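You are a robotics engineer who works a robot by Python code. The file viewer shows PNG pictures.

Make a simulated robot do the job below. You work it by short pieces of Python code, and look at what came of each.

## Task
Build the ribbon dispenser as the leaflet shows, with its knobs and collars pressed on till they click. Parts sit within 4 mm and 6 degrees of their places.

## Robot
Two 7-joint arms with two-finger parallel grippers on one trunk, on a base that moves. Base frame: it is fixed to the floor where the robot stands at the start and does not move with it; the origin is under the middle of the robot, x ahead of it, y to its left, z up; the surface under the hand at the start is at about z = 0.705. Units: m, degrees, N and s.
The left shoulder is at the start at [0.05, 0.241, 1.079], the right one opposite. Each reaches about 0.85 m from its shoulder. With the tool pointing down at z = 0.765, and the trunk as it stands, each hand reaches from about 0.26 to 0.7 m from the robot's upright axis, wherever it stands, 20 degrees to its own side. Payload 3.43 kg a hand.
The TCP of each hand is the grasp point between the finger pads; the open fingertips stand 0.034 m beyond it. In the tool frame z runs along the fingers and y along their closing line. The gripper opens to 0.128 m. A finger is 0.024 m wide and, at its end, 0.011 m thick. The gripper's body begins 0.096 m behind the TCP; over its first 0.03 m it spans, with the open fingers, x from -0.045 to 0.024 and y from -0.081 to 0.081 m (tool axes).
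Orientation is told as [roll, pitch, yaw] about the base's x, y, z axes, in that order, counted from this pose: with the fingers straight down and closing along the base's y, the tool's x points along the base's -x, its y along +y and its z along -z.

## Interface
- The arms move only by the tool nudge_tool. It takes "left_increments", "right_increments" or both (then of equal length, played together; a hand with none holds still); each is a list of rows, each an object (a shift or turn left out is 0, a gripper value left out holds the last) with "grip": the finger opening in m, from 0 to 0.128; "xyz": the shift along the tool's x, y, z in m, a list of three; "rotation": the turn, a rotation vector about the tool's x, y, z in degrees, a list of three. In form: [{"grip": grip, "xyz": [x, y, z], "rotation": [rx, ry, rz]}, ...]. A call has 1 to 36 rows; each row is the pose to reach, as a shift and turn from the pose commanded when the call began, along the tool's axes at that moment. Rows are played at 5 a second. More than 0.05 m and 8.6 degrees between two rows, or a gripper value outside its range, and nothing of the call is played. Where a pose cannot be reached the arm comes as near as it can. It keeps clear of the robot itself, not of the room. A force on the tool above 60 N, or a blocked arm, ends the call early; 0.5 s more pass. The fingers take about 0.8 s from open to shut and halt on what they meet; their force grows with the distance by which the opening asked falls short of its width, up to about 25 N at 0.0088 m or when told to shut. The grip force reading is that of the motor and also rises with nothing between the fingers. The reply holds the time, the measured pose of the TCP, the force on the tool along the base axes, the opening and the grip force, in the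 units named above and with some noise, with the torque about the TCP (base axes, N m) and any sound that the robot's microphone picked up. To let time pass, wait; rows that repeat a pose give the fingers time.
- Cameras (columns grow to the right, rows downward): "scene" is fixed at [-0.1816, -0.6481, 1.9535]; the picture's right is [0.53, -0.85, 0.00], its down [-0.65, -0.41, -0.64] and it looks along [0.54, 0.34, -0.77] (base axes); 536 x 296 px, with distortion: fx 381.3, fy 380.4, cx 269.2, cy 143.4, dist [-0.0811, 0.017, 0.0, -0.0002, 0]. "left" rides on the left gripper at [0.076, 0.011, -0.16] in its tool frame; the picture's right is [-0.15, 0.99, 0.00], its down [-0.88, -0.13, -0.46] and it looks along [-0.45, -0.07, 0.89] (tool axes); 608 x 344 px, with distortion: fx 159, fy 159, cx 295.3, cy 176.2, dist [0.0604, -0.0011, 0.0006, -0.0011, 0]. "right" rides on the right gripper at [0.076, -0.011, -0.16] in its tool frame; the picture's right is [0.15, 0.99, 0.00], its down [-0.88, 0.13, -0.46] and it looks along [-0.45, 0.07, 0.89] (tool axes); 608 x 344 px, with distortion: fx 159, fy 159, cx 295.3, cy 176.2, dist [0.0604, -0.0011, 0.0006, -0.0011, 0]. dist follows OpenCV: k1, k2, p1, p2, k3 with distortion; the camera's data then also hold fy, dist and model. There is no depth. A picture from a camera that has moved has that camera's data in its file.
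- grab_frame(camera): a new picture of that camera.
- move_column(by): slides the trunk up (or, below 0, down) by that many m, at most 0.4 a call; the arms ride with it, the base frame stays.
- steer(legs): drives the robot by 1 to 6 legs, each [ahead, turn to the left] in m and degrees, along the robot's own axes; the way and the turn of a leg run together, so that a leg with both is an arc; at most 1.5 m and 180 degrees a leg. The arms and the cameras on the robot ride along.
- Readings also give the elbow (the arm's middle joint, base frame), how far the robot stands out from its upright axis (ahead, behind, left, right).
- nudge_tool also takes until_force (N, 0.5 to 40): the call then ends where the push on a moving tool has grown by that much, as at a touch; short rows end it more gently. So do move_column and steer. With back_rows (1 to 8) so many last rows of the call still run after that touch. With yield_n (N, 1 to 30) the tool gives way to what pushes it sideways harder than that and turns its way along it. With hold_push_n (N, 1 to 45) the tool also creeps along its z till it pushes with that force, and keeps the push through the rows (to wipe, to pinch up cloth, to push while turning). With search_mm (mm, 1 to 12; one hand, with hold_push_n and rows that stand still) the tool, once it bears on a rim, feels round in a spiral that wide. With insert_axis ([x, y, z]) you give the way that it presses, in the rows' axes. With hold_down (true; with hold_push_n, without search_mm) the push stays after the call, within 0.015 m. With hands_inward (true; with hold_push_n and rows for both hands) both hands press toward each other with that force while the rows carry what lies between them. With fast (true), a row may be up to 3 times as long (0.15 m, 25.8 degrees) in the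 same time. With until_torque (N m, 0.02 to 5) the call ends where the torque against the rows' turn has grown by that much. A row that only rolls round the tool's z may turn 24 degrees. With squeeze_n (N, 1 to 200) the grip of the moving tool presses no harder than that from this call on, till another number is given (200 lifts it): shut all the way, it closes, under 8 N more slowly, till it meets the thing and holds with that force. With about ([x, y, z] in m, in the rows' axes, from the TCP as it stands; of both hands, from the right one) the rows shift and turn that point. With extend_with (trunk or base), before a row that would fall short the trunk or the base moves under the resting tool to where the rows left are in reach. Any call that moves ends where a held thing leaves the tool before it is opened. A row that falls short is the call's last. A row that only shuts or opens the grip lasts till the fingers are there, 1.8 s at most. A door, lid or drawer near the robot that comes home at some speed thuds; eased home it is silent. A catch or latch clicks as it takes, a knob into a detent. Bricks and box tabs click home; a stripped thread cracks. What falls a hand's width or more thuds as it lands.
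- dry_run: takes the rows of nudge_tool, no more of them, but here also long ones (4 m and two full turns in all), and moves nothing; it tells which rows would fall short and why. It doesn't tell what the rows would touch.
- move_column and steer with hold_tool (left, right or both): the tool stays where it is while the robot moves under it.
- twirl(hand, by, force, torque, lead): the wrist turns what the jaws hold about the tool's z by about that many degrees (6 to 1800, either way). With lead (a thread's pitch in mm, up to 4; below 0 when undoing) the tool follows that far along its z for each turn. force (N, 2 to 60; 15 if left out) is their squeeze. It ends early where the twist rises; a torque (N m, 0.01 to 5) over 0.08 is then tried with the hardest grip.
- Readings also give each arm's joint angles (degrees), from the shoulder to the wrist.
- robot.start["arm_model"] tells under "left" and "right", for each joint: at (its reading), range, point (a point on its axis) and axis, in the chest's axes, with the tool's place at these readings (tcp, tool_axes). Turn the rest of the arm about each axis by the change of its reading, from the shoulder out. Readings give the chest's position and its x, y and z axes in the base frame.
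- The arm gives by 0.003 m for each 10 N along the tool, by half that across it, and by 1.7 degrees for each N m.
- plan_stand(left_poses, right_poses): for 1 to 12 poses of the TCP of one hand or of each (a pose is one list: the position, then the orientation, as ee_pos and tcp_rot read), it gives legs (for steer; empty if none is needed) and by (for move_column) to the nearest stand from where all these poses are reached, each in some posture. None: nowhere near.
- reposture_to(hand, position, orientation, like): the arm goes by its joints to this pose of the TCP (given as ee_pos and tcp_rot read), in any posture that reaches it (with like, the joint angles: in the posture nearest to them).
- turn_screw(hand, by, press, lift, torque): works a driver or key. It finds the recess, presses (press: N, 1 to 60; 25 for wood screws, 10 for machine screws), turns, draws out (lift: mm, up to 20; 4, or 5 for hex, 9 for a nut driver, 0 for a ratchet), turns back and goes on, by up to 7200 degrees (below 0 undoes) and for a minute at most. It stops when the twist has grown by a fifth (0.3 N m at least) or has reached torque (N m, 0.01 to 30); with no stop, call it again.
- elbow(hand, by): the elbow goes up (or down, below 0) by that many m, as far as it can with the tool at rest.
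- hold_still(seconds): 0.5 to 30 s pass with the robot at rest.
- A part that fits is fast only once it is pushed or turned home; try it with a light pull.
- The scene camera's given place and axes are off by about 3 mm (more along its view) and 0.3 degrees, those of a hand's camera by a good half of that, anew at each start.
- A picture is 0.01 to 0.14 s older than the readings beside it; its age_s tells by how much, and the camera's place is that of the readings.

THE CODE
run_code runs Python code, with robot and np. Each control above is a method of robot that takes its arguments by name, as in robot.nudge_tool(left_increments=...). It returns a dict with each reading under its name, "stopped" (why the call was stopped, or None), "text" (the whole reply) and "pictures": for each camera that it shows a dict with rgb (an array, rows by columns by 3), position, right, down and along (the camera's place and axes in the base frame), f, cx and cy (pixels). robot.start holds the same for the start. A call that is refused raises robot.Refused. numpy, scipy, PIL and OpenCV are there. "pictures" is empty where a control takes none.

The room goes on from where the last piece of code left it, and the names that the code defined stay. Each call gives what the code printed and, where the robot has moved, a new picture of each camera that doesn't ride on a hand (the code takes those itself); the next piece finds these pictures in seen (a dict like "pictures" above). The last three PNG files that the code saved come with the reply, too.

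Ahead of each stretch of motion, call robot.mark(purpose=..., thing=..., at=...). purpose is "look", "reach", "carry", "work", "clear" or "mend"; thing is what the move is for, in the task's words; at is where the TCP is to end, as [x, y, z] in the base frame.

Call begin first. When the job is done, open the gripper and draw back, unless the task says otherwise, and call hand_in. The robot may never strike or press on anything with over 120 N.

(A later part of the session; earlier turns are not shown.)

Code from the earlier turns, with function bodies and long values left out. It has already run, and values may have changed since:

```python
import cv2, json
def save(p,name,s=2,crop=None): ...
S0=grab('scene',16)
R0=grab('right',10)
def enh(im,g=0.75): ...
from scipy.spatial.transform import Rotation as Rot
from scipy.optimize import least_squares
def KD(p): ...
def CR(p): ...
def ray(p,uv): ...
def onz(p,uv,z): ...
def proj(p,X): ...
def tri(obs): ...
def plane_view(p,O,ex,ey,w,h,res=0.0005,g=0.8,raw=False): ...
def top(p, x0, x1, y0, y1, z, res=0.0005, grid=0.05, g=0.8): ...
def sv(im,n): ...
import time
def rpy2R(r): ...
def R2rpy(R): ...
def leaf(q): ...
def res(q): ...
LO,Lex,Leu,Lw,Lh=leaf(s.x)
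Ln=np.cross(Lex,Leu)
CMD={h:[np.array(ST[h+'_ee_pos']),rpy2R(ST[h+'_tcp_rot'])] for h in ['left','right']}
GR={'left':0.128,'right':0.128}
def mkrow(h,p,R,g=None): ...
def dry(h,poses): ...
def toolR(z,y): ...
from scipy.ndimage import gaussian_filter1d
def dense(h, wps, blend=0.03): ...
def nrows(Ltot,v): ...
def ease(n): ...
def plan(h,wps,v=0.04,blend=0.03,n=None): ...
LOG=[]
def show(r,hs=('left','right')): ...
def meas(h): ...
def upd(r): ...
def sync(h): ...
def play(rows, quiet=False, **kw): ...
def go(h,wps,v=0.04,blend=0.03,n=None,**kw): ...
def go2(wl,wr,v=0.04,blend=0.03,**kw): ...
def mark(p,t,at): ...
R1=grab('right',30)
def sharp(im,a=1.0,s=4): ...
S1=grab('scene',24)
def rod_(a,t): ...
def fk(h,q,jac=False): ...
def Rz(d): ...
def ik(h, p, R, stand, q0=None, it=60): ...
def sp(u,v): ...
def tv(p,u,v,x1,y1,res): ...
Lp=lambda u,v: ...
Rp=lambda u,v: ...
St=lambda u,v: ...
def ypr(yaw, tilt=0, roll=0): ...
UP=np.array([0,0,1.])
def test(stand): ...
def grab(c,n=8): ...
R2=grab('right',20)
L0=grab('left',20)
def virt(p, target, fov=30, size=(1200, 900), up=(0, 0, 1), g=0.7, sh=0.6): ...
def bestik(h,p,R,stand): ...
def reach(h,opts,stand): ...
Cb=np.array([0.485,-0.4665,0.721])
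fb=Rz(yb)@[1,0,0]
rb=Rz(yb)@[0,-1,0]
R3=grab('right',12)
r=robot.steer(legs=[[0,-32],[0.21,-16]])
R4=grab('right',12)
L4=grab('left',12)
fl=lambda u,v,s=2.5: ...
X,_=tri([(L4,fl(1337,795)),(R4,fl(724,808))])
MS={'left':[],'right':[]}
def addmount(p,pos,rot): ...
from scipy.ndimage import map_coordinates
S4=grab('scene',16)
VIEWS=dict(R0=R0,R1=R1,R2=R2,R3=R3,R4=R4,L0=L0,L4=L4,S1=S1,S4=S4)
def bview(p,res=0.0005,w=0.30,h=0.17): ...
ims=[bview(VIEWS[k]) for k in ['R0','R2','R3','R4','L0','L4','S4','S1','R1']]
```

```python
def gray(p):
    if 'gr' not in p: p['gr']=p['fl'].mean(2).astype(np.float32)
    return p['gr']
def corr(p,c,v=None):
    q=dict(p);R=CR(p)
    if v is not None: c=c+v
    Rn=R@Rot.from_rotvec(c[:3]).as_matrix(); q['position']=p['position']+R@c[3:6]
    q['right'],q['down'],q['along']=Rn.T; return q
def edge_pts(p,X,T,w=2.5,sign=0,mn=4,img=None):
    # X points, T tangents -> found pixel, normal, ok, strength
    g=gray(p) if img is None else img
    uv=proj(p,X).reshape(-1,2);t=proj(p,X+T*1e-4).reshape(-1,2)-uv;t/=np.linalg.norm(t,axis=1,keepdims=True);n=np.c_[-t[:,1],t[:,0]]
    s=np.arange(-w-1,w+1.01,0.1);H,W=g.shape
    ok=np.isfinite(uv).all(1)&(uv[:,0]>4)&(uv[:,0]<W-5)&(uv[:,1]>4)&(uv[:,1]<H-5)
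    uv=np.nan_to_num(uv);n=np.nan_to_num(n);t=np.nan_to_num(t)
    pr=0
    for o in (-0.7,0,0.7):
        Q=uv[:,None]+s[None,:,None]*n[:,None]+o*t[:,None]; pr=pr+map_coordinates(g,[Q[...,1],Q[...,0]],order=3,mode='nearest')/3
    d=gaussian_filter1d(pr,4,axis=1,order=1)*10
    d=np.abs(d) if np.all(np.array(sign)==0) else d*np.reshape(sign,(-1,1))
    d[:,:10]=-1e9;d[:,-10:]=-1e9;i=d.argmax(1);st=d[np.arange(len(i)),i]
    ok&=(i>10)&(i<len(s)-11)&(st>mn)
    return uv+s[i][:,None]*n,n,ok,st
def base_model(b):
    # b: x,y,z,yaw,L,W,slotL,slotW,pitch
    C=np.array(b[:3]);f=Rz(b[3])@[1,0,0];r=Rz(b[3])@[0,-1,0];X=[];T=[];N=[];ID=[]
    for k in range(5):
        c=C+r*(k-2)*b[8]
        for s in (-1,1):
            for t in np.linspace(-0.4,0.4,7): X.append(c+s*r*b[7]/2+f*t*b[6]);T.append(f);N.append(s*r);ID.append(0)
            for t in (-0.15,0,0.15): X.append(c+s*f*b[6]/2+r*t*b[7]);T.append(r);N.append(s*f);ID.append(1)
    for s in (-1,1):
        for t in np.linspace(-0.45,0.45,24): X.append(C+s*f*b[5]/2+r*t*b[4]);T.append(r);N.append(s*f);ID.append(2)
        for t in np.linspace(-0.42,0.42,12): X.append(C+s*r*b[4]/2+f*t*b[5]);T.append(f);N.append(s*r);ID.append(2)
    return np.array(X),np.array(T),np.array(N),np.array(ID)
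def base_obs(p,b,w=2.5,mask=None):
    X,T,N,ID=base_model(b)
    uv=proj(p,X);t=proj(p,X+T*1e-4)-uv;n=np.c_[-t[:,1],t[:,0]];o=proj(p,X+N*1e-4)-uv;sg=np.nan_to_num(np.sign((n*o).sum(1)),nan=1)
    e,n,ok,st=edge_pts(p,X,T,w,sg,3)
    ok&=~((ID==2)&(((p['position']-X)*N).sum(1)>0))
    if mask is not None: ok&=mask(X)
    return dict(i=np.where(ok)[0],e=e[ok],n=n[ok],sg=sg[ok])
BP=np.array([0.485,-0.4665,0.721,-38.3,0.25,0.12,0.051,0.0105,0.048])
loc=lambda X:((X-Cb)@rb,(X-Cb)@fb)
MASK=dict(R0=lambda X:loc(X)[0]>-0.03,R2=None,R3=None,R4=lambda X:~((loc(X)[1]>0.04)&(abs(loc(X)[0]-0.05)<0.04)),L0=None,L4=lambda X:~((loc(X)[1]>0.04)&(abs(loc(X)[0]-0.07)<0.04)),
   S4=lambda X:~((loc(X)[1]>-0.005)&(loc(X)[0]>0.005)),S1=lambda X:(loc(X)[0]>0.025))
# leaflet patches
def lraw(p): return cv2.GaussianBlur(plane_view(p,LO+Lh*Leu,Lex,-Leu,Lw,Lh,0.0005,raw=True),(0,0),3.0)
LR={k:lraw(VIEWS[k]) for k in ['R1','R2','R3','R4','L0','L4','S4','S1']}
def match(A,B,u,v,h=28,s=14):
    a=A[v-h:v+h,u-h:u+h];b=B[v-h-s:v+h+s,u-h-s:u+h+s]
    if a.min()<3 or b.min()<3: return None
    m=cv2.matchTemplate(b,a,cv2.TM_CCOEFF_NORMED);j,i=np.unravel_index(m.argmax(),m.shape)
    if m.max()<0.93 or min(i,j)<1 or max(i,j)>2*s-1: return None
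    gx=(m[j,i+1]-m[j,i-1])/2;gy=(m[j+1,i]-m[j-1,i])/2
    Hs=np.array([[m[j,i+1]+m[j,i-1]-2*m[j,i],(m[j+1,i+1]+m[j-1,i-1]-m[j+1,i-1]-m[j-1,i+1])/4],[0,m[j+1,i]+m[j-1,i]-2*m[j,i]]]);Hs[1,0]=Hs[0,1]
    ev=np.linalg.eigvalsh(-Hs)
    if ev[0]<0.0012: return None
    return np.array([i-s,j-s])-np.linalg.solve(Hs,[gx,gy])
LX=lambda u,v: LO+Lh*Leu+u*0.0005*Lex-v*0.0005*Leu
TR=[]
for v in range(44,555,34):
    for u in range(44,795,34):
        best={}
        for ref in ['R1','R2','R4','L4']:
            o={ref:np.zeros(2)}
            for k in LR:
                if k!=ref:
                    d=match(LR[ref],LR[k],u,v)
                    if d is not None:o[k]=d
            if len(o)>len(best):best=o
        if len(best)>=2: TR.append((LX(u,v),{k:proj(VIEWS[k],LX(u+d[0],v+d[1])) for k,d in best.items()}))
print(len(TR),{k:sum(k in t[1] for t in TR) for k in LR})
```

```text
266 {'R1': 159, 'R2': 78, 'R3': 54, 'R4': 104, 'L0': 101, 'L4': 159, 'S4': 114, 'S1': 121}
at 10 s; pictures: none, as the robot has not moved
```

```python
CAL={'left':np.zeros(6),'right':np.zeros(6),'scene':np.zeros(6)}
VN={}
def cam(k): p=VIEWS[k]; return corr(p,CAL[p['cam']],VN.get(k))
def C_(p): return corr(p,CAL[p['cam']])
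def ba(bviews,extra=[],sv_=(0.03,0.0002),verbose=True):
    global BP,LPL
    names=list(VIEWS);hv=[k for k in names if VIEWS[k]['cam']!='scene']
    OB={k:base_obs(cam(k),BP,2.0,bviews[k]) for k in bviews}
    LV={k:(np.array([i for i,t in enumerate(TR) if k in t[1]]),np.array([t[1][k] for t in TR if k in t[1]])) for k in names if any(k in t[1] for t in TR)}
    EV={k:(np.array([i for i,t in enumerate(extra) if k in t]),np.array([t[k] for t in extra if k in t])) for k in names if any(k in t for t in extra)}
    x0=np.r_[CAL['left'],CAL['right'],CAL['scene'],BP,0,0,0,0,0,0,np.concatenate([VN.get(k,np.zeros(6)) for k in hv])]
    def unpack(x):
        cal={'left':x[:6],'right':x[6:12],'scene':x[12:18]};vn={k:x[33+6*i:39+6*i] for i,k in enumerate(hv)}
        return cal,x[18:27],x[27:30],dict(zip(['left','right','scene'],x[30:33])),vn
    def f(x,rep=False):
        cal,b,pl,bias,vn=unpack(x);cs={k:corr(VIEWS[k],cal[VIEWS[k]['cam']],vn.get(k)) for k in names};R=[];info={}
        X=base_model(b)[0]
        for k,o in OB.items():
            e=((proj(cs[k],X[o['i']]).reshape(-1,2)-o['e'])*o['n']).sum(1)+bias[VIEWS[k]['cam']]*o['sg'];R.append(e/0.4);info['b'+k]=np.round(np.median(abs(e)),2)
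        n=Ln+pl[0]*Lex+pl[1]*Leu;O=LO+0.2*Lex+0.15*Leu+Ln*pl[2];S=np.zeros((len(TR),3));W=np.zeros(len(TR))
        for k,(i,uv) in LV.items():
            d=ray(cs[k],uv);o=cs[k]['position'];t=((O-o)@n)/(d@n);w=(cs[k]['f']/t)**2;S[i]+=(o+d*t[:,None])*w[:,None];W[i]+=w
        S/=W[:,None]
        for k,(i,uv) in LV.items():
            e=(proj(cs[k],S[i]).reshape(-1,2)-uv).ravel();R.append(e/0.4);info['l'+k]=np.round(np.median(abs(e)),2)
        if extra:
            A=np.zeros((len(extra),3,3));B=np.zeros((len(extra),3))
            for k,(i,uv) in EV.items():
                d=ray(cs[k],uv);M=np.eye(3)-d[:,:,None]*d[:,None,:];A[i]+=M;B[i]+=M@cs[k]['position']
            XS=np.linalg.solve(A,B[...,None])[...,0]
            for k,(i,uv) in EV.items():
                e=(proj(cs[k],XS[i]).reshape(-1,2)-uv).ravel();R.append(e/0.2);info['e'+k]=np.round(np.median(abs(e)),2)
        for c in cal: R.append(cal[c]/np.r_[[np.radians(0.35)]*3,[0.003 if c=='scene' else 0.002]*3])
        for k in vn: R.append(vn[k]/np.r_[[np.radians(sv_[0])]*3,[sv_[1]]*3])
        R.append(np.array(list(bias.values()))/0.2)
        return info if rep else np.concatenate(R)
    s=least_squares(f,x0,loss='soft_l1',x_scale='jac',max_nfev=25)
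    cal,BP,LPL,bias,vn=unpack(s.x);CAL.update(cal);VN.update(vn)
    if verbose:
        cov=np.linalg.pinv(s.jac.T@s.jac);sd=np.sqrt(np.diag(cov))
        for j,c in enumerate(cal): print(c,np.degrees(cal[c][:3]),cal[c][3:]*1000,'sd',np.degrees(sd[6*j:6*j+3]),sd[6*j+3:6*j+6]*1000)
        print('base',BP,'bias',bias,'cost',s.cost);print({k:float(v) for k,v in f(s.x,True).items()})
        for k in vn: print(k,np.degrees(vn[k][:3]).round(2),(vn[k][3:]*1000).round(2))
t0=time.time();ba(MASK,verbose=False);ba(MASK);print(time.time()-t0)
```

```text
left [-0.1031  0.013   0.0143] [ 1.5668  0.1356 -1.7214] sd [0.1045 0.0479 0.0639] [0.7196 0.6381 0.4487]
right [-0.1659 -0.0435 -0.1018] [-0.8811  1.2655  1.3588] sd [0.0678 0.0453 0.0474] [0.694  0.3922 0.4236]
scene [ 0.0733  0.0523 -0.0234] [ 0.432  -0.6773 -7.0102] sd [0.087  0.0918 0.0708] [2.2829 2.275  1.341 ]
base [  0.4871  -0.4679   0.7228 -38.3989   0.2501   0.1205   0.0513   0.0111   0.048 ] bias {'left': np.float64(-0.219759554111721), 'right': np.float64(-0.08230483759420164), 'scene': np.float64(-0.15874076812338786)} cost 129.9516548282848
{'bR0': 0.02, 'bR2': 0.1, 'bR3': 0.07, 'bR4': 0.11, 'bL0': 0.07, 'bL4': 0.08, 'bS4': 0.07, 'bS1': 0.09, 'lR1': 0.04, 'lR2': 0.05, 'lR3': 0.09, 'lR4': 0.07, 'lL0': 0.09, 'lL4': 0.05, 'lS1': 0.05, 'lS4': 0.05}
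R0 [ 0.01 -0.12 -0.  ] [-0.13 -0.05 -0.12]
R1 [-0.    0.01 -0.03] [-0.05 -0.06  0.04]
R2 [-0.01  0.01  0.02] [ 0.18  0.13 -0.39]
R3 [-0.04  0.02  0.01] [-0.06  0.14  0.46]
R4 [ 0.02 -0.01 -0.  ] [ 0.08 -0.14  0.08]
L0 [0.07 0.   0.04] [ 0.05 -0.19  0.04]
L4 [-0.08 -0.   -0.04] [-0.04  0.19 -0.06]
14.069589614868164
at 10 s; pictures: none, as the robot has not moved
```

```python
def onplane(p,uv,O,n):
    d=ray(p,uv);t=((np.array(O)-p['position'])@n)/(d@n);return np.squeeze(p['position']+d*t[:,None])
yd=-9.5;fd=Rz(yd)@[1,0,0];ld=Rz(yd)@[0,1,0]
print('screen',onplane(cam('S1'),[[182,54],[256,12],[176,62]],[0.458,0.385,0.7],ld))
# nominal mounts
MT={'left':(np.array([0.0758,0.0113,-0.160]),Rot.from_euler('ZYZ',[-171.55,27.12,-90],degrees=True).as_matrix()),
    'right':(np.array([0.0758,-0.0113,-0.160]),Rot.from_euler('ZYZ',[171.55,27.12,-90],degrees=True).as_matrix())}
def tcp_of(p):
    t,M=MT[p['cam']];R=CR(p)@M.T;return p['position']-R@t,R
def csync(h):
    p=robot.grab_frame(camera=h)['pictures'][h];p['cam']=h;CMD[h]=list(tcp_of(p));return CMD[h]
for h in ('left','right'): a,b=csync(h);print(a,R2rpy(b))
pa=np.array([0.665,0.02,0.875]);Ra=ypr(-5,8)
dry('left',[([0.62,-0.2,0.92],ypr(-28,4)),(pa,Ra),([0.70,0.125,0.86],ypr(yd))])
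mark('reach','divider 1',pa)
r=go('left',[([0.62,-0.2,0.92],ypr(-28,4)),(pa,Ra,0.05)])
L5=grab('left',16);VIEWS['L5']=L5
print(*tcp_of(L5)[:1],R2rpy(tcp_of(L5)[1]))
save(enh(L5['fl'][::-1,::-1]),'l.png',2.5)
im,V1=virt(C_(L5),[0.71,0.15,0.76],45,(1400,1000));sv(im,'a.png')
```

```text
screen [[0.7181 0.3415 0.9985]
 [1.1619 0.2672 0.9911]
 [0.6821 0.3475 0.9785]]
[ 0.5787 -0.4215  0.925 ] [  0.1158   0.1956 -48.5003]
[ 0.336  -0.6097  0.939 ] [ -0.0676   0.0124 -48.5993]
every row is in reach
left pos [0.6644, 0.0183, 0.8758] rot [-0.4, -7.9, -5.3] F [0.8, 0.4, 0.3] T [0.03, 0.0, 0.07] gap 0.0496 gf 0.1 J [88.6, 122.8, -81.4, 136.6, 89.5, -90.0, 57.2]
t 12.6 stopped: None ["left joints allow a turn about the tool's z of: [230.0, -110.0]"]
[0.6641 0.0183 0.8751] [-0.4444 -7.8824 -5.0992]
at 13 s; pictures: scene, l.png, a.png
```

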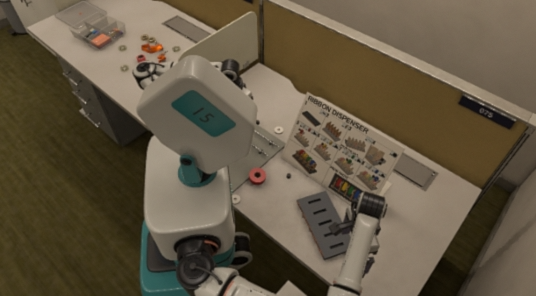

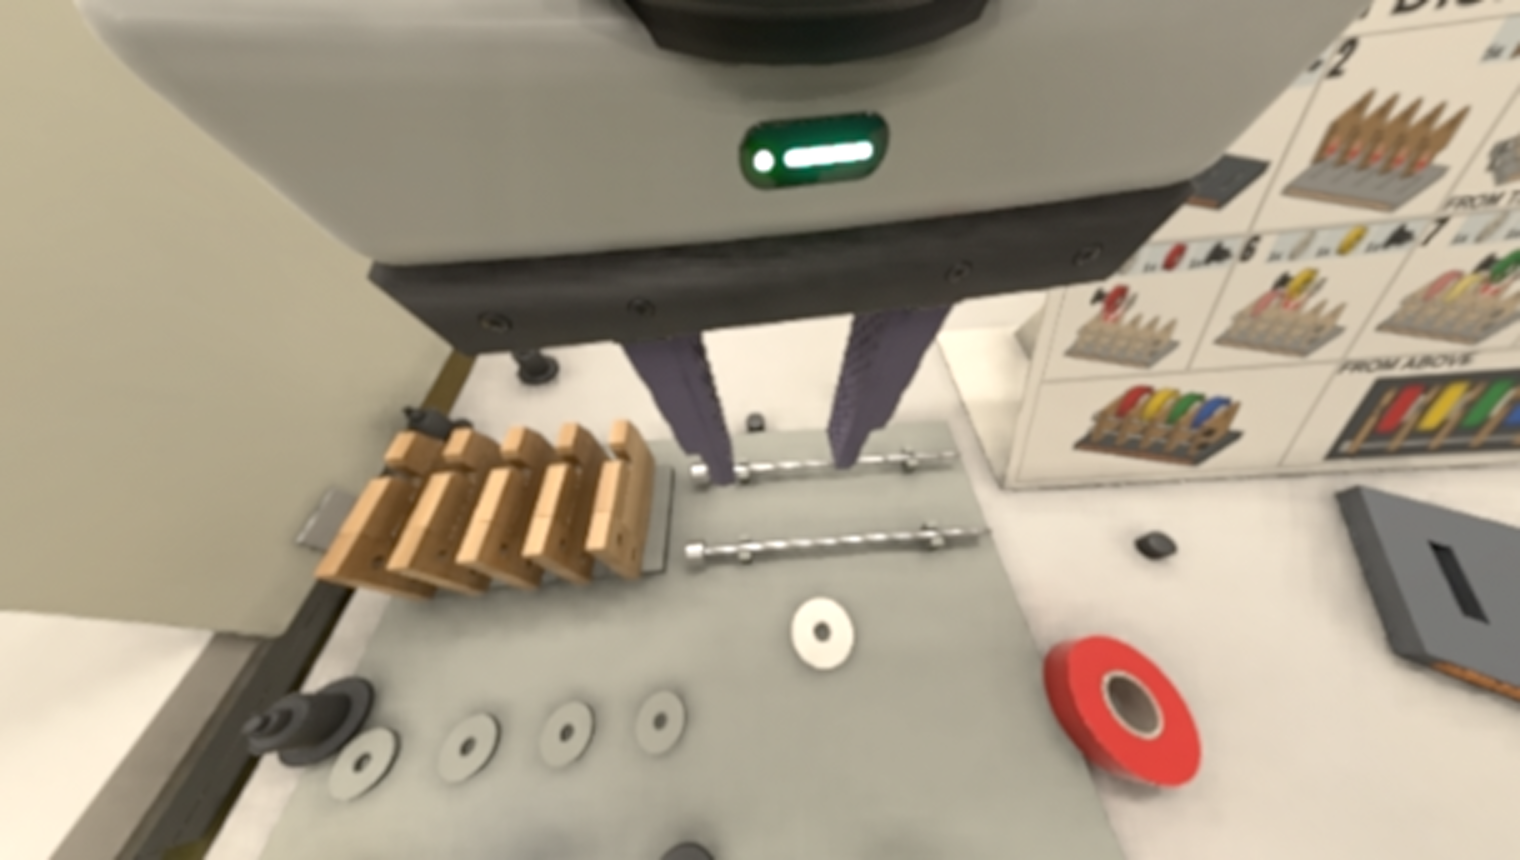

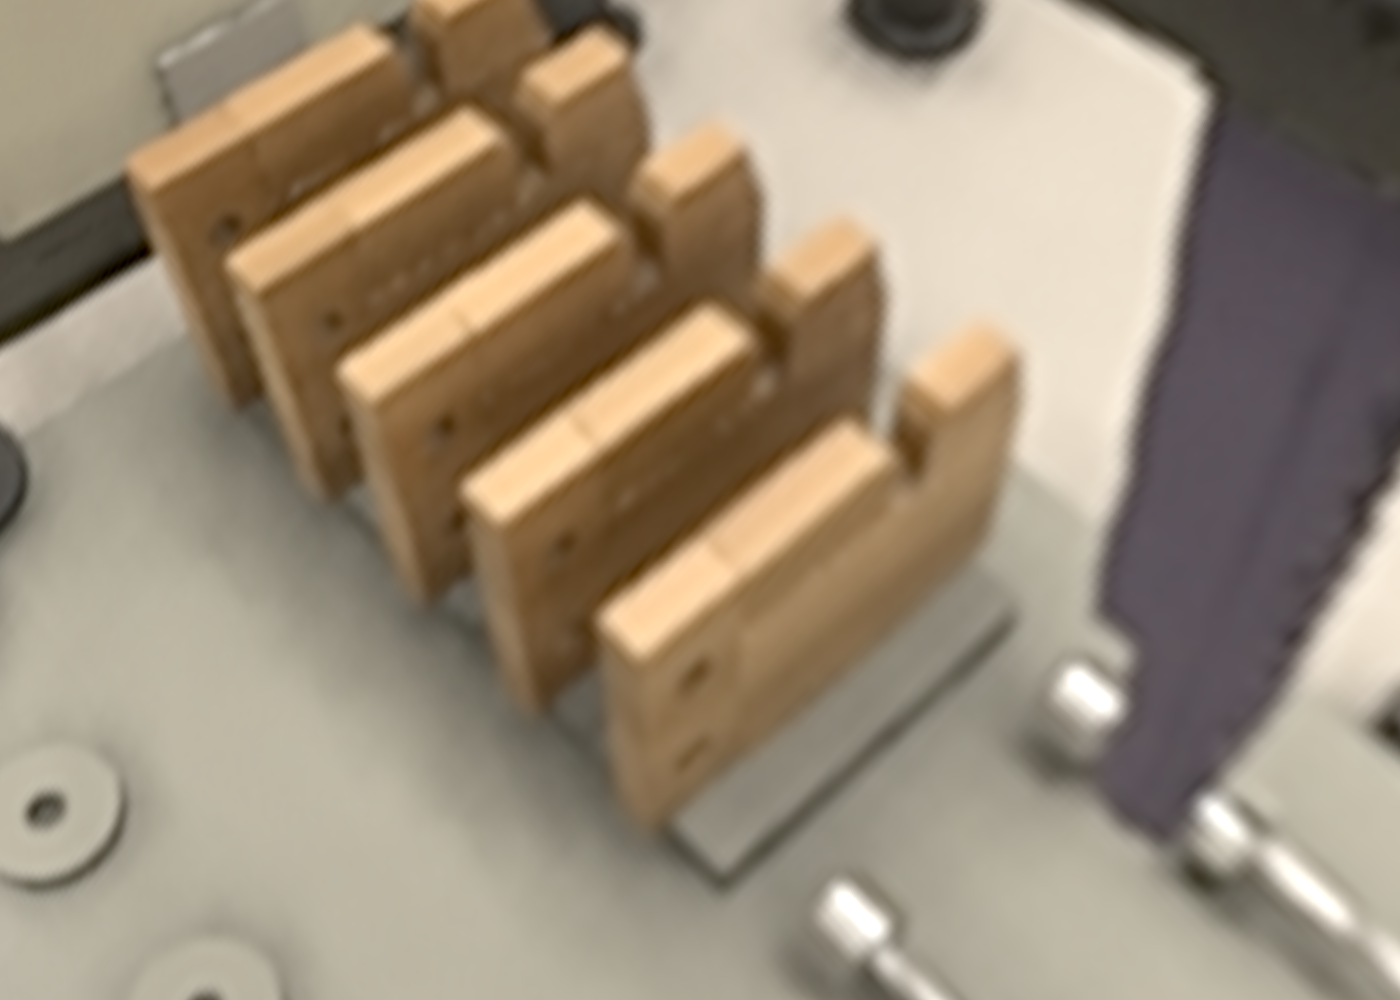

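```python
_,V2=virt(cam('R2'),[0.70,0.05,0.74],50,(1600,900))
_,V2o=virt(R2,[0.70,0.05,0.74],50,(1600,900))
def vp(V,u,v): return proj(V['src'],V['position']+ray(V,[u,v])[0])
print('topback',*tri([(cam('L5'),vp(V1,1016,352)),(cam('R2'),vp(V2o,792,184))]))
print('notch back',*tri([(cam('L5'),vp(V1,942,410)),(cam('R2'),vp(V2o,745,188))]))
print('rack corner',*tri([(cam('L5'),vp(V1,722,872)),(cam('R2'),vp(V2o,585,468))]))
print('front top',*tri([(cam('L5'),vp(V1,640,660)),(cam('S1'),sp(683,372))]))
print('head1',*tri([(cam('L5'),vp(V1,853,918)),(cam('R2'),vp(V2o,643,473)),(cam('L0'),Lp(535,104))]))
print('head2',*tri([(cam('L5'),vp(V1,1085,700)),(cam('R2'),vp(V2o,832,433))]))
X,_=tri([(cam('L5'),vp(V1,1016,352)),(cam('R2'),vp(V2o,792,184))])
O=X-fd*0.11+UP*0.02
def gridim(im,res,step,x0=0,y0=0,sy=-1):
    im=im.copy()
    for u in np.arange(np.ceil(x0/step)*step,x0+im.shape[1]*res,step):
        c=int(round((u-x0)/res));cv2.putText(im,'%d'%round(u*1000),(c-12,12),0,0.4,(0,0,255),1)
        vs=np.arange(np.floor(y0/step)*step,y0-im.shape[0]*res,-step)
        for v in vs: cv2.drawMarker(im,(c,int(round((y0-v)/res))),(0,255,255),cv2.MARKER_CROSS,5,1)
    for v in vs: cv2.putText(im,'%d'%round(v*1000),(0,int(round((y0-v)/res))),0,0.4,(0,0,255),1)
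    return im
ims=[gridim(plane_view(cam(k),O,fd,-UP,0.14,0.13,0.0002),0.0002,0.01,O@fd,O[2]) for k in ['L5','R2','S1','R3']]
sv(np.vstack([np.hstack(ims[:2]),np.hstack(ims[2:])]),'a.png');print(X@fd,X@ld)
```

```text
topback [0.7452 0.1096 0.7997] [array([ 0.1, -0.3]), array([-0.3,  0.2])]
notch back [0.7278 0.1124 0.8003] [array([-0.1,  0.3]), array([ 0.4, -0.2])]
rack corner [0.6655 0.1112 0.7217] [array([ 0.1, -0.3]), array([-0.6,  0.3])]
front top [0.6606 0.123  0.7992] [array([-0.2,  0.3]), array([-0.1,  0. ])]
head1 [0.6706 0.0847 0.7293] [array([-0.3, -0.1]), array([-0.4,  0.6]), array([ 0.2, -0.2])]
head2 [0.7349 0.0746 0.7282] [array([ 0.1, -0.3]), array([-0.3,  0.2])]
0.716879309677087 0.23103972585436744
at 13 s; pictures: a.png
```

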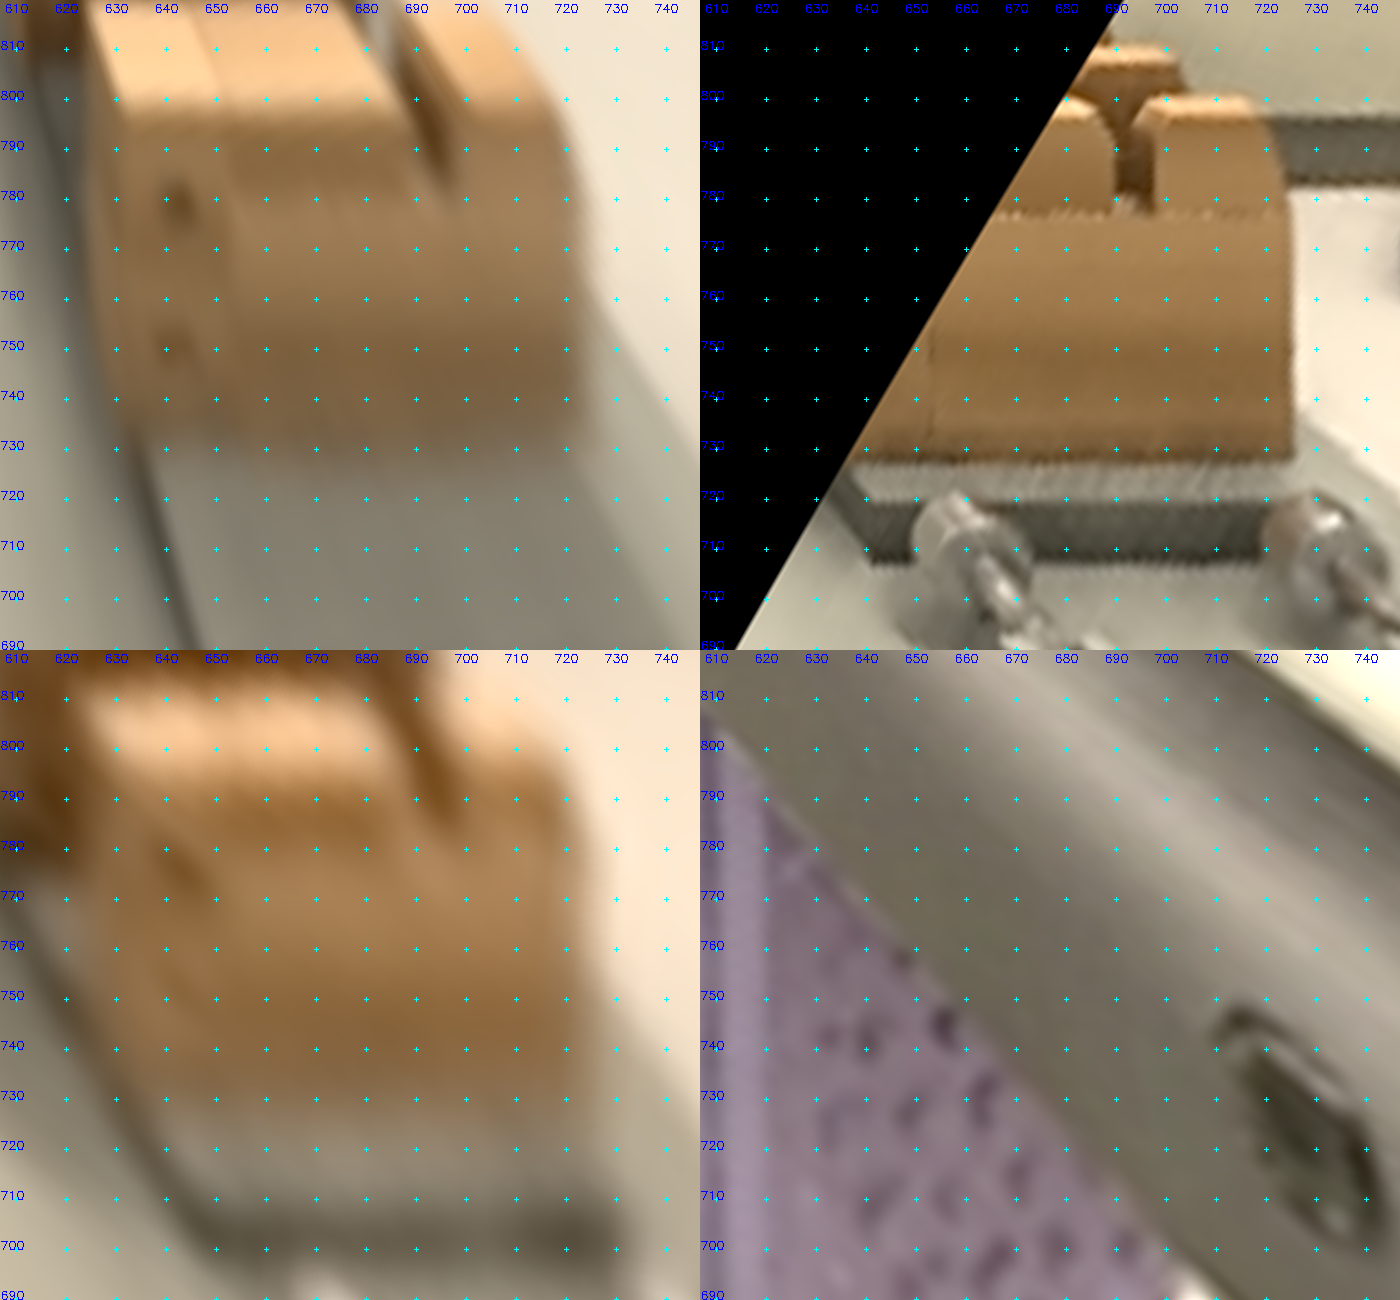

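```python
def dview(p,f0,f1,l0,l1,z,res=0.0002,step=0.01,fv=None,lv=None,g=0.8):
    fv=fd if fv is None else fv; lv=ld if lv is None else lv
    im=plane_view(p,fv*f1+lv*l1+UP*z,-lv,-fv,l1-l0,f1-f0,res,g).copy()
    for f in np.arange(np.ceil(f0/step)*step,f1,step):
        r_=int(round((f1-f)/res));cv2.putText(im,'%d'%round(f*1000),(0,r_),0,0.4,(0,0,255),1)
        for l in np.arange(np.ceil(l0/step)*step,l1,step): cv2.drawMarker(im,(int(round((l1-l)/res)),r_),(0,200,255),cv2.MARKER_CROSS,5,1)
    for l in np.arange(np.ceil(l0/step)*step,l1,step): cv2.putText(im,'%d'%round(l*1000),(int(round((l1-l)/res))-12,12),0,0.4,(0,0,255),1)
    return im
DF=lambda f,l,z: fd*f+ld*l+UP*z
a=dview(cam('L5'),0.62,0.735,0.21,0.41,0.797,0.00015)
pa=DF(0.678,0.237,0.85)
mark('reach','divider 1',DF(0.678,0.237,0.805))
r=go('left',[(pa,ypr(yd),0.024)])
L6=grab('left',16);VIEWS['L6']=L6
print(*tcp_of(L6)[:1],R2rpy(tcp_of(L6)[1]),pa)
sv(np.vstack([a,dview(C_(L6),0.62,0.735,0.21,0.41,0.797,0.00015)]),'a.png')
save(enh(L6['fl'][::-1,::-1]),'l.png',2.5)
```

```text
left pos [0.7082, 0.1211, 0.8489] rot [-0.5, -0.2, -9.3] F [-0.1, -0.6, 0.6] T [-0.01, 0.03, -0.01] gap 0.0242 gf 0.2 J [88.5, 126.9, -88.3, 115.0, 91.4, -89.7, 27.3]
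t 13.9 stopped: None ["left joints allow a turn about the tool's z of: [200.0, -140.0]"]
[0.7082 0.12   0.85  ] [-0.4642 -0.167  -9.3136] [0.7078 0.1218 0.85  ]
at 14 s; pictures: scene, a.png, l.png
```

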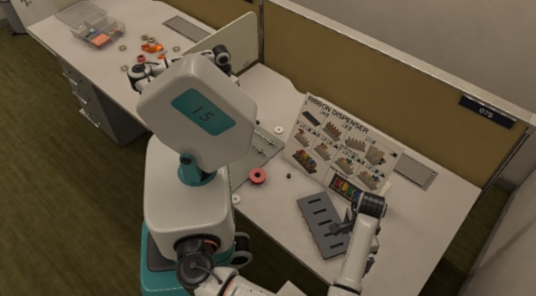

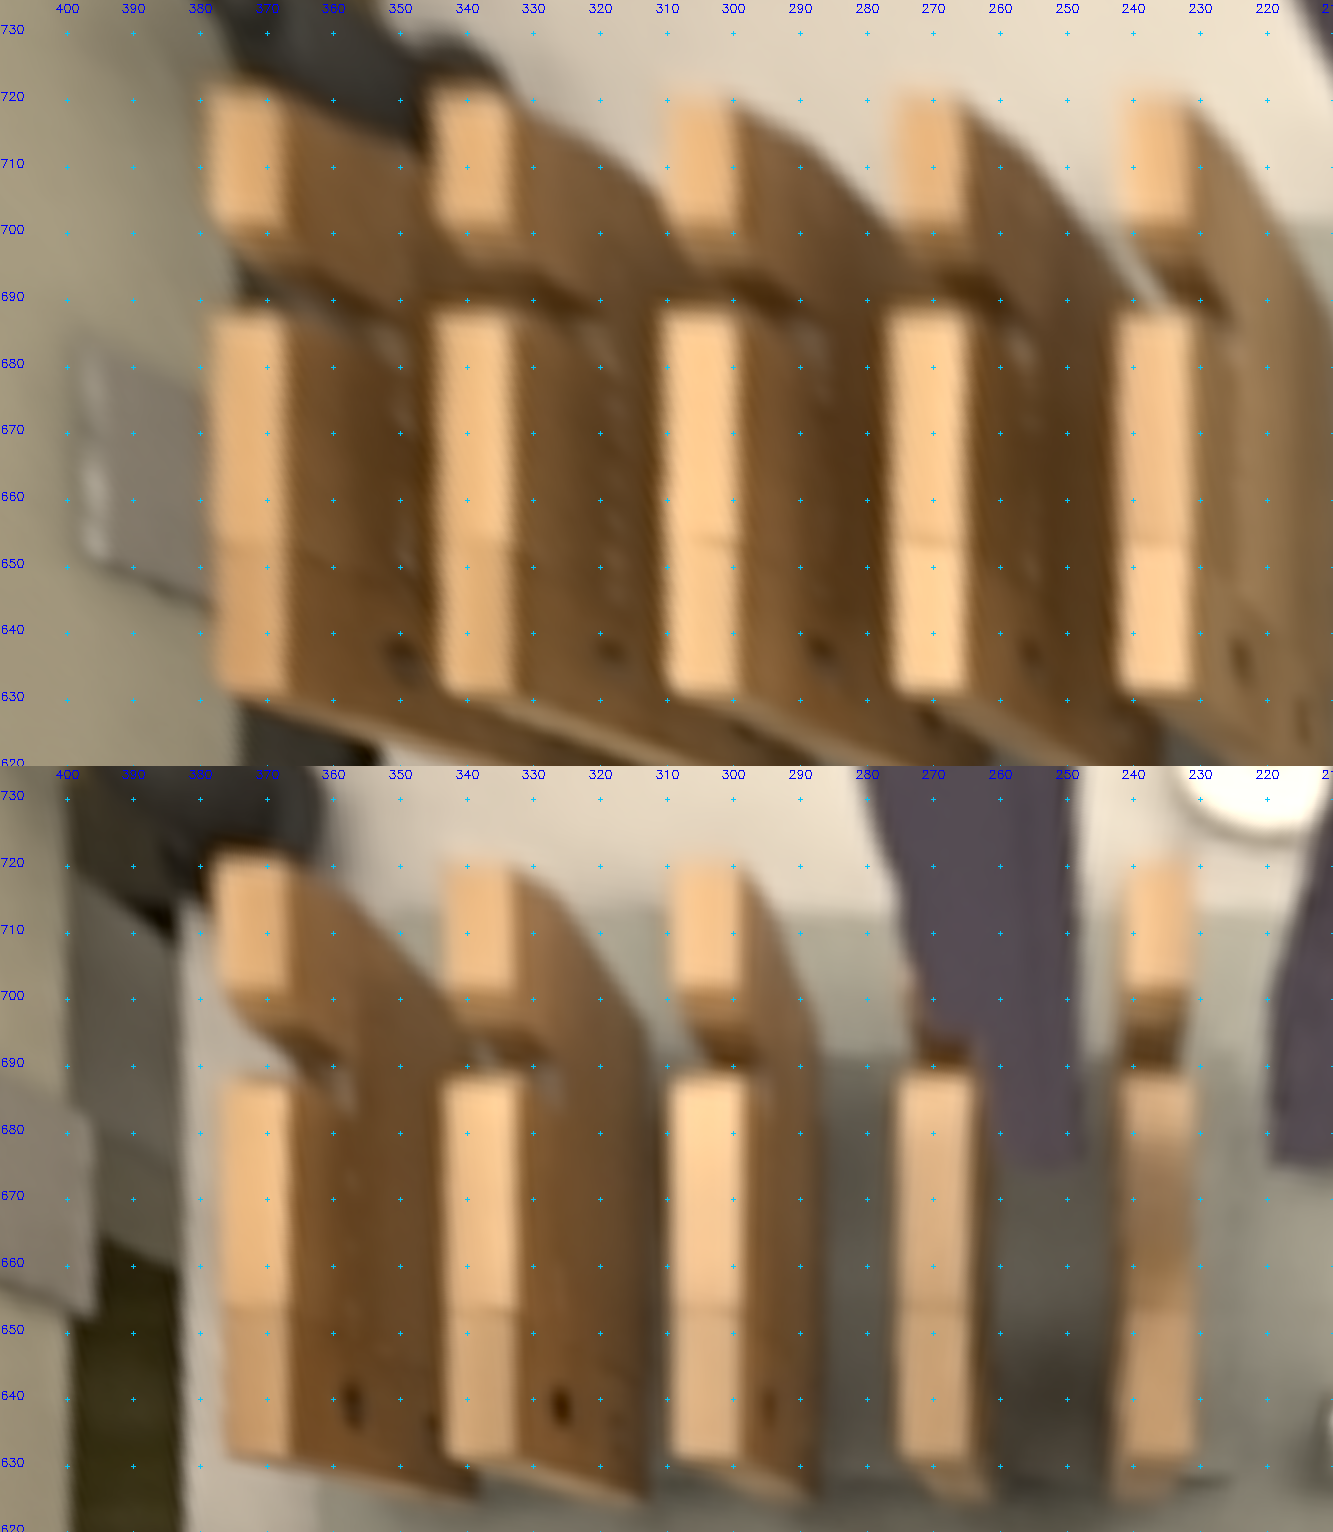

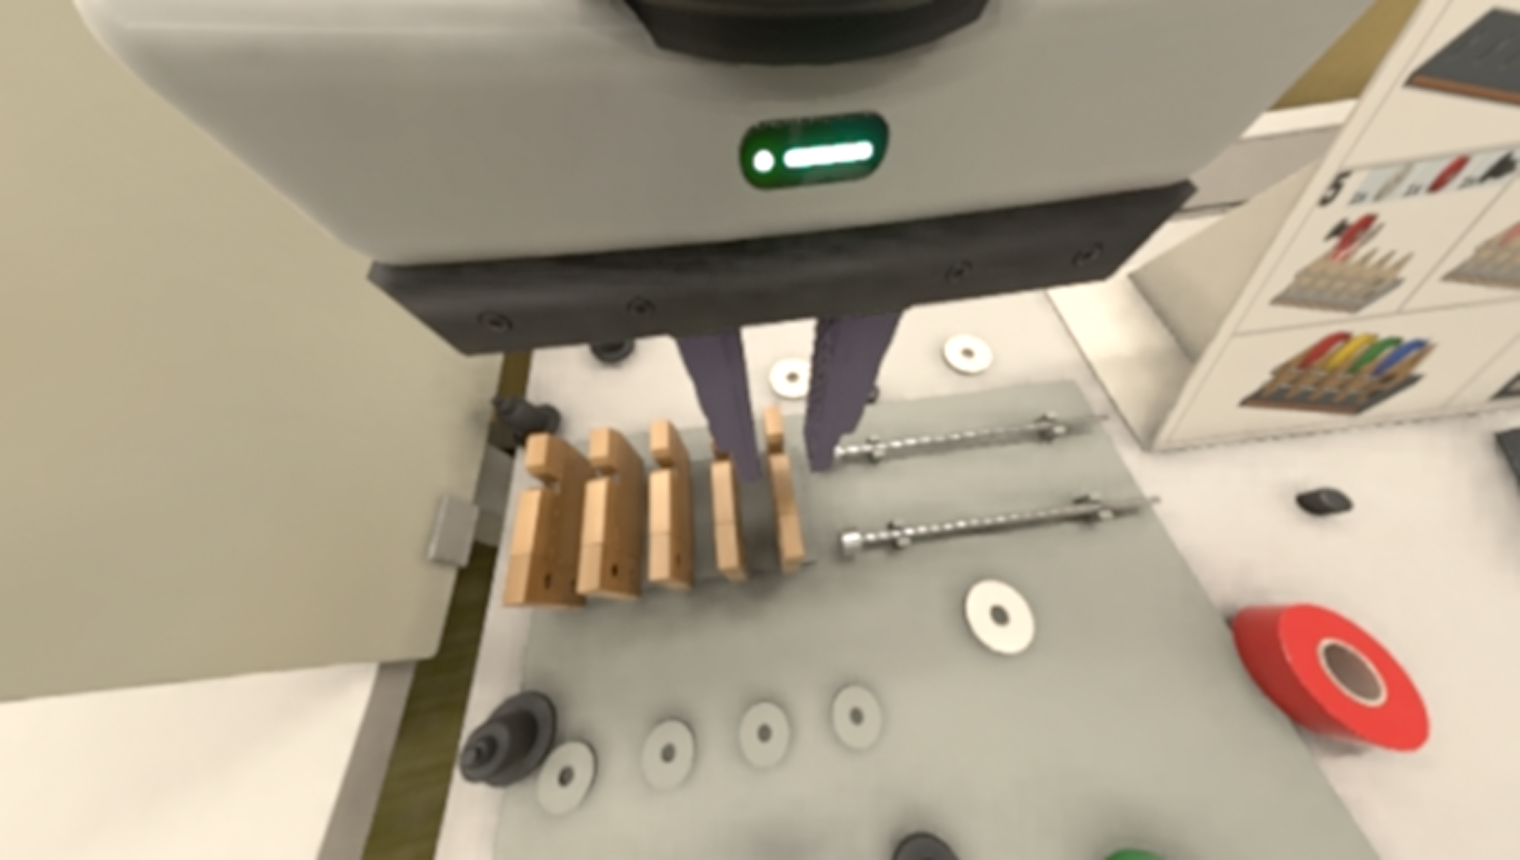

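```python
def setcmd(p): CMD[p['cam']]=list(tcp_of(p))
def grip(h,g,n=1,**kw):
    p,R=CMD[h]; rows=[dict(xyz=[0,0,0],rotation=[0,0,0],grip=float(g)) for _ in range(n)]
    r=robot.nudge_tool(**{h+'_increments':rows},**kw);upd(r);GR[h]=g;show(r,[h]);return r
print('screen corner',*tri([(C_(L5),fl(280,636)),(C_(L6),fl(440,657))]))
X,_=tri([(C_(L5),fl(280,636)),(C_(L6),fl(440,657))]);print(X@fd,X@ld)
X,e=tri([(C_(L5),fl(297,541)),(C_(L6),fl(428,560))]);print('clamp',X@fd,X@ld,X[2],e)
setcmd(L6)
ydv=-9.3
pg=DF(0.678,0.2363,0.805)
mark('reach','divider 1',pg)
r=go('left',[(pg,ypr(ydv))],v=0.02)
r=grip('left',0.0)
L7=grab('left',8);print(*tcp_of(L7)[:1],R2rpy(tcp_of(L7)[1]),pg)
```

```text
screen corner [0.6832 0.3337 0.7334] [array([-0.2,  0.2]), array([ 0.2, -0.2])]
0.6187122332278803 0.44191779568558576
clamp 0.6706360009147102 0.4481867170691043 0.7519799357177552 [array([ 0.4, -0.3]), array([-0.3,  0.4])]
left pos [0.7086, 0.1227, 0.8051] rot [0.0, 0.2, -9.3] F [-0.7, -0.4, 0.1] T [0.01, -0.05, -0.03] gap 0.0242 gf 0.0 J [87.2, 125.9, -96.5, 114.5, 87.9, -81.5, 28.0]
t 15.1 stopped: None ["left joints allow a turn about the tool's z of: [200.0, -140.0]"]
left pos [0.7085, 0.1228, 0.8051] rot [0.0, 0.2, -9.3] F [-0.7, -0.1, -0.4] T [0.01, -0.03, -0.02] gap 0.0092 gf 25.5 J [87.2, 125.9, -96.5, 114.5, 87.9, -81.5, 28.0]
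t 15.9 stopped: None ["left joints allow a turn about the tool's z of: [200.0, -140.0]"]
[0.7078 0.1201 0.8054] [ 0.1131  0.2133 -9.3667] [0.7077 0.1212 0.805 ]
at 16 s; pictures: scene
```

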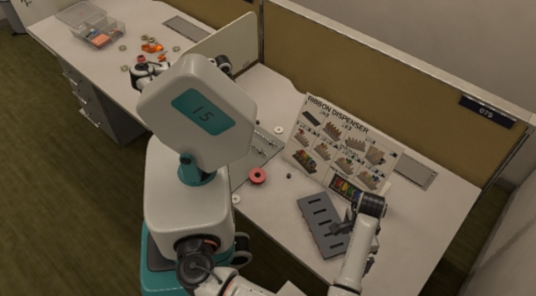

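```python
VIEWS['L7']=L7
def circ(p,c,r,sign,w=2.0,arc=None,n=40,fixr=False,axis=UP,img=None,mn=2.5,it=2):
    # fit a circle (fixed plane); sign=+1: brighter outside
    c=np.array(c,float);axis=np.array(axis,float);e1=np.cross(axis,[0,1,0.01]);e1/=np.linalg.norm(e1);e2=np.cross(axis,e1)
    a=np.linspace(0,2*np.pi,n,endpoint=False);N=np.outer(np.cos(a),e1)+np.outer(np.sin(a),e2);T=np.cross(axis,N)
    if arc is not None: k=arc(N);N=N[k];T=T[k]
    for _ in range(it):
        X=c+r*N;uv=proj(p,X);t=proj(p,X+T*1e-4)-uv;nn=np.c_[-t[:,1],t[:,0]];sg=np.nan_to_num(np.sign((nn*(proj(p,X+N*1e-4)-uv)).sum(1)),nan=1)*sign
        e,nn,ok,st=edge_pts(p,X,T,w,sg,mn,img)
        if ok.sum()<0.5*len(N): return None
        fr=lambda x:((proj(p,c+x[0]*e1+x[1]*e2+(r+(0 if fixr else x[2]))*N[ok])-e[ok])*nn[ok]).sum(1)
        s=least_squares(fr,[0,0,0],loss='soft_l1',f_scale=0.2,x_scale=0.001)
        c=c+s.x[0]*e1+s.x[1]*e2;r=r+(0 if fixr else s.x[2]);w=min(w,1.5)
    return c,r,np.median(abs(s.fun)),ok.mean()
FE={'col1':([0.6005,0.008,0.715],0.0055),'st1':([0.5805,0.115,0.715],0.0042),'st2':([0.5895,0.168,0.715],0.0042),'st3':([0.598,0.2215,0.715],0.0042),'st4':([0.607,0.275,0.715],0.0042),
 'col2':([0.400,-0.129,0.711],0.0055),'col3':([0.814,0.076,0.711],0.0055),'col4':([0.793,-0.0836,0.711],0.0055),'red':([0.526,-0.147,0.733],0.0125),'green':([0.459,0.012,0.733],0.0125),'blue':([0.503,0.187,0.733],0.0125),'yellow':([0.520,0.275,0.733],0.0125)}
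EX={}
for n,(c,r_) in FE.items():
    EX[n]={};s=''
    for k in VIEWS:
        o=circ(cam(k),c,r_,1,2.5)
        if o is not None and o[2]<0.15 and o[3]>0.85 and np.linalg.norm(o[0]-c)<0.007 and abs(o[1]-r_)<0.002:
            EX[n][k]=proj(cam(k),o[0]);s+=' %s(%.1f,%.1f r%.1f)'%(k,*(1000*(o[0]-c))[:2],o[1]*1000)
    print(n,s)
def addleaf(k):
    LR[k]=lraw(VIEWS[k]);n=0
    for X,o in TR:
        u=int(round((X-LO)@Lex/0.0005));v=int(round((Lh-(X-LO)@Leu)/0.0005));ref=next(iter(o))
        d=match(LR[ref],LR[k],u,v)
        if d is not None:o[k]=proj(VIEWS[k],LX(u+d[0],v+d[1]));n+=1
    return n
print([addleaf(k) for k in ('L5','L6','L7')])
MASK['L5']=None
ba(MASK,[e for e in EX.values() if len(e)>1],(0.1,0.001))
```

```text
col1  R0(2.5,3.9 r5.3) L0(1.9,-1.3 r4.7) S1(2.2,3.9 r5.2) L5(0.0,0.2 r5.6) L6(-1.3,-2.5 r5.6) L7(-2.1,-3.5 r5.9)
st1  R3(0.2,5.6 r3.1) L0(0.5,1.4 r3.4) L5(-1.0,2.8 r3.8) L6(-2.3,0.3 r3.7) L7(-3.0,0.3 r3.9)
st2  R3(-0.2,6.1 r3.4) L0(0.5,2.3 r3.2) L5(-1.1,3.7 r3.7) L6(-2.3,1.4 r3.8)
st3  R3(0.4,6.7 r3.6) L0(1.0,2.9 r3.1) L6(-1.8,2.0 r3.8)
st4  L6(-1.8,2.6 r3.8)
col2  R0(0.4,0.0 r5.9) R3(0.1,-0.1 r5.8) L0(0.5,-1.2 r5.5) S1(1.9,0.6 r4.6) S4(1.8,0.3 r4.6)
col3  R2(5.4,1.1 r6.0) S1(4.8,0.8 r5.4) L6(4.8,-2.2 r5.1)
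col4  R2(2.7,-0.5 r5.3) L4(1.7,-1.1 r5.6) S1(3.0,-0.5 r5.7) S4(2.9,-0.6 r5.7) L6(2.0,-4.1 r5.1) L7(2.3,-5.4 r5.1)
red  R0(1.8,-1.5 r12.1) R3(1.9,-1.6 r12.4) S1(1.8,-1.4 r11.5) S4(1.8,-1.2 r11.4)
green  R0(1.6,2.6 r12.1) R3(0.3,2.3 r12.2) L0(0.9,-1.7 r11.7) S1(1.8,2.7 r11.0)
blue  R0(3.1,6.1 r11.6) R3(2.3,6.3 r12.1) L0(2.9,2.3 r11.7)
yellow  R0(0.9,6.2 r12.6) R3(-0.4,6.0 r12.7) L0(0.3,2.3 r12.4) S1(0.6,3.5 r11.6)
[130, 46, 4]
left [ 0.0026 -0.0026  0.0053] [ 0.4845 -0.2526 -1.4973] sd [0.0998 0.0787 0.0964] [1.2847 1.0948 1.1857]
right [-0.108  -0.0648 -0.0704] [-1.1453  1.139   1.0442] sd [0.0916 0.0829 0.0872] [1.1606 0.948  1.0449]
scene [-0.0086  0.079   0.0166] [-0.1376 -1.9598 -3.8736] sd [0.0874 0.0857 0.0959] [1.9851 2.2744 2.4226]
base [  0.4861  -0.4678   0.7237 -38.3979   0.2494   0.1201   0.0511   0.011    0.0479] bias {'left': np.float64(-0.23409809277834048), 'right': np.float64(-0.07461514046737393), 'scene': np.float64(-0.15425749015591106)} cost 139.06580586206803
{'bR0': 0.04, 'bR2': 0.08, 'bR3': 0.04, 'bR4': 0.1, 'bL0': 0.07, 'bL4': 0.1, 'bS4': 0.06, 'bS1': 0.06, 'bL5': 0.13, 'lR1': 0.05, 'lR2': 0.05, 'lR3': 0.07, 'lR4': 0.07, 'lL0': 0.08, 'lL4': 0.06, 'lS1': 0.05, 'lS4': 0.05, 'lL5': 0.07, 'lL6': 0.05, 'lL7': 0.04, 'eR0': 0.03, 'eR2': 0.06, 'eR3': 0.03, 'eL0': 0.03, 'eL4': 0.15, 'eS1': 0.04, 'eS4': 0.07, 'eL5': 0.02, 'eL6': 0.03, 'eL7': 0.03}
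R0 [ 0.02 -0.1   0.01] [-0.44  0.06  0.35]
R1 [-0.02  0.05 -0.05] [-0.15  0.01 -0.48]
R2 [0.01 0.01 0.01] [ 0.16  0.34 -0.72]
R3 [-0.02  0.04  0.04] [-0.49  0.32  0.82]
R4 [-0.   -0.02 -0.01] [ 0.71 -0.51  0.3 ]
L0 [-0.   -0.03  0.04] [-0.02 -0.24  0.07]
L4 [-0.13  0.01 -0.04] [-0.02  0.46 -0.18]
L5 [ 0.02 -0.    0.04] [-0.31 -0.1  -0.34]
L6 [ 0.04 -0.02 -0.01] [ 0.28  0.03 -0.3 ]
L7 [ 0.02  0.04 -0.03] [ 0.18 -0.19  0.46]
at 16 s; pictures: none, as the robot has not moved
```

```python
Cb=BP[:3].copy();yb=BP[3];fb=Rz(yb)@[1,0,0];rb=Rz(yb)@[0,-1,0]
BF=lambda r,f,z: Cb+rb*r+fb*f+UP*z
setcmd(L7)
ph=BF(-0.096,0,0.0784+0.015+0.014)
wp=[(CMD['left'][0]+[0,0,0.05],ypr(ydv)),([0.665,0.04,0.88],ypr(-14)),([0.585,-0.2,0.88],ypr(-28)),(ph+[0.005,0.03,0.035],ypr(yb)),(ph,ypr(yb))]
dry('left',[(w[0],w[1]) for w in wp])
mark('carry','divider 1',ph)
r=go('left',wp,blend=0.025)
L8=grab('left',16);R8=grab('right',24);S8=grab('scene',12)
print(tcp_of(L8)[0]-ph,R2rpy(tcp_of(L8)[1]))
save(enh(L8['fl'][::-1,::-1]),'l.png',2.5)
def sview(p,r_,f0=-0.07,f1=0.07,z0=-0.02,z1=0.12,res=0.0002):
    return gridim(plane_view(p,BF(r_,f0,z1),fb,-UP,f1-f0,z1-z0,res),res,0.01,f0,z1)
sv(np.hstack([sview(C_(R8),-0.091),sview(C_(S8),-0.091)]),'a.png')
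```

```text
every row is in reach
left pos [0.546, -0.3894, 0.8282] rot [0.4, -0.1, -38.5] F [0.0, -0.3, -0.9] T [-0.01, -0.01, 0.04] gap 0.0092 gf 25.2 J [83.9, 32.9, -84.7, 102.4, 85.2, -93.2, 79.2]
t 19.9 stopped: None ["left joints allow a turn about the tool's z of: [250.0, -90.0]"]
[-0.0002  0.002  -0.0036] [  0.2825  -0.2581 -38.6173]
at 20 s; pictures: scene, l.png, a.png
```

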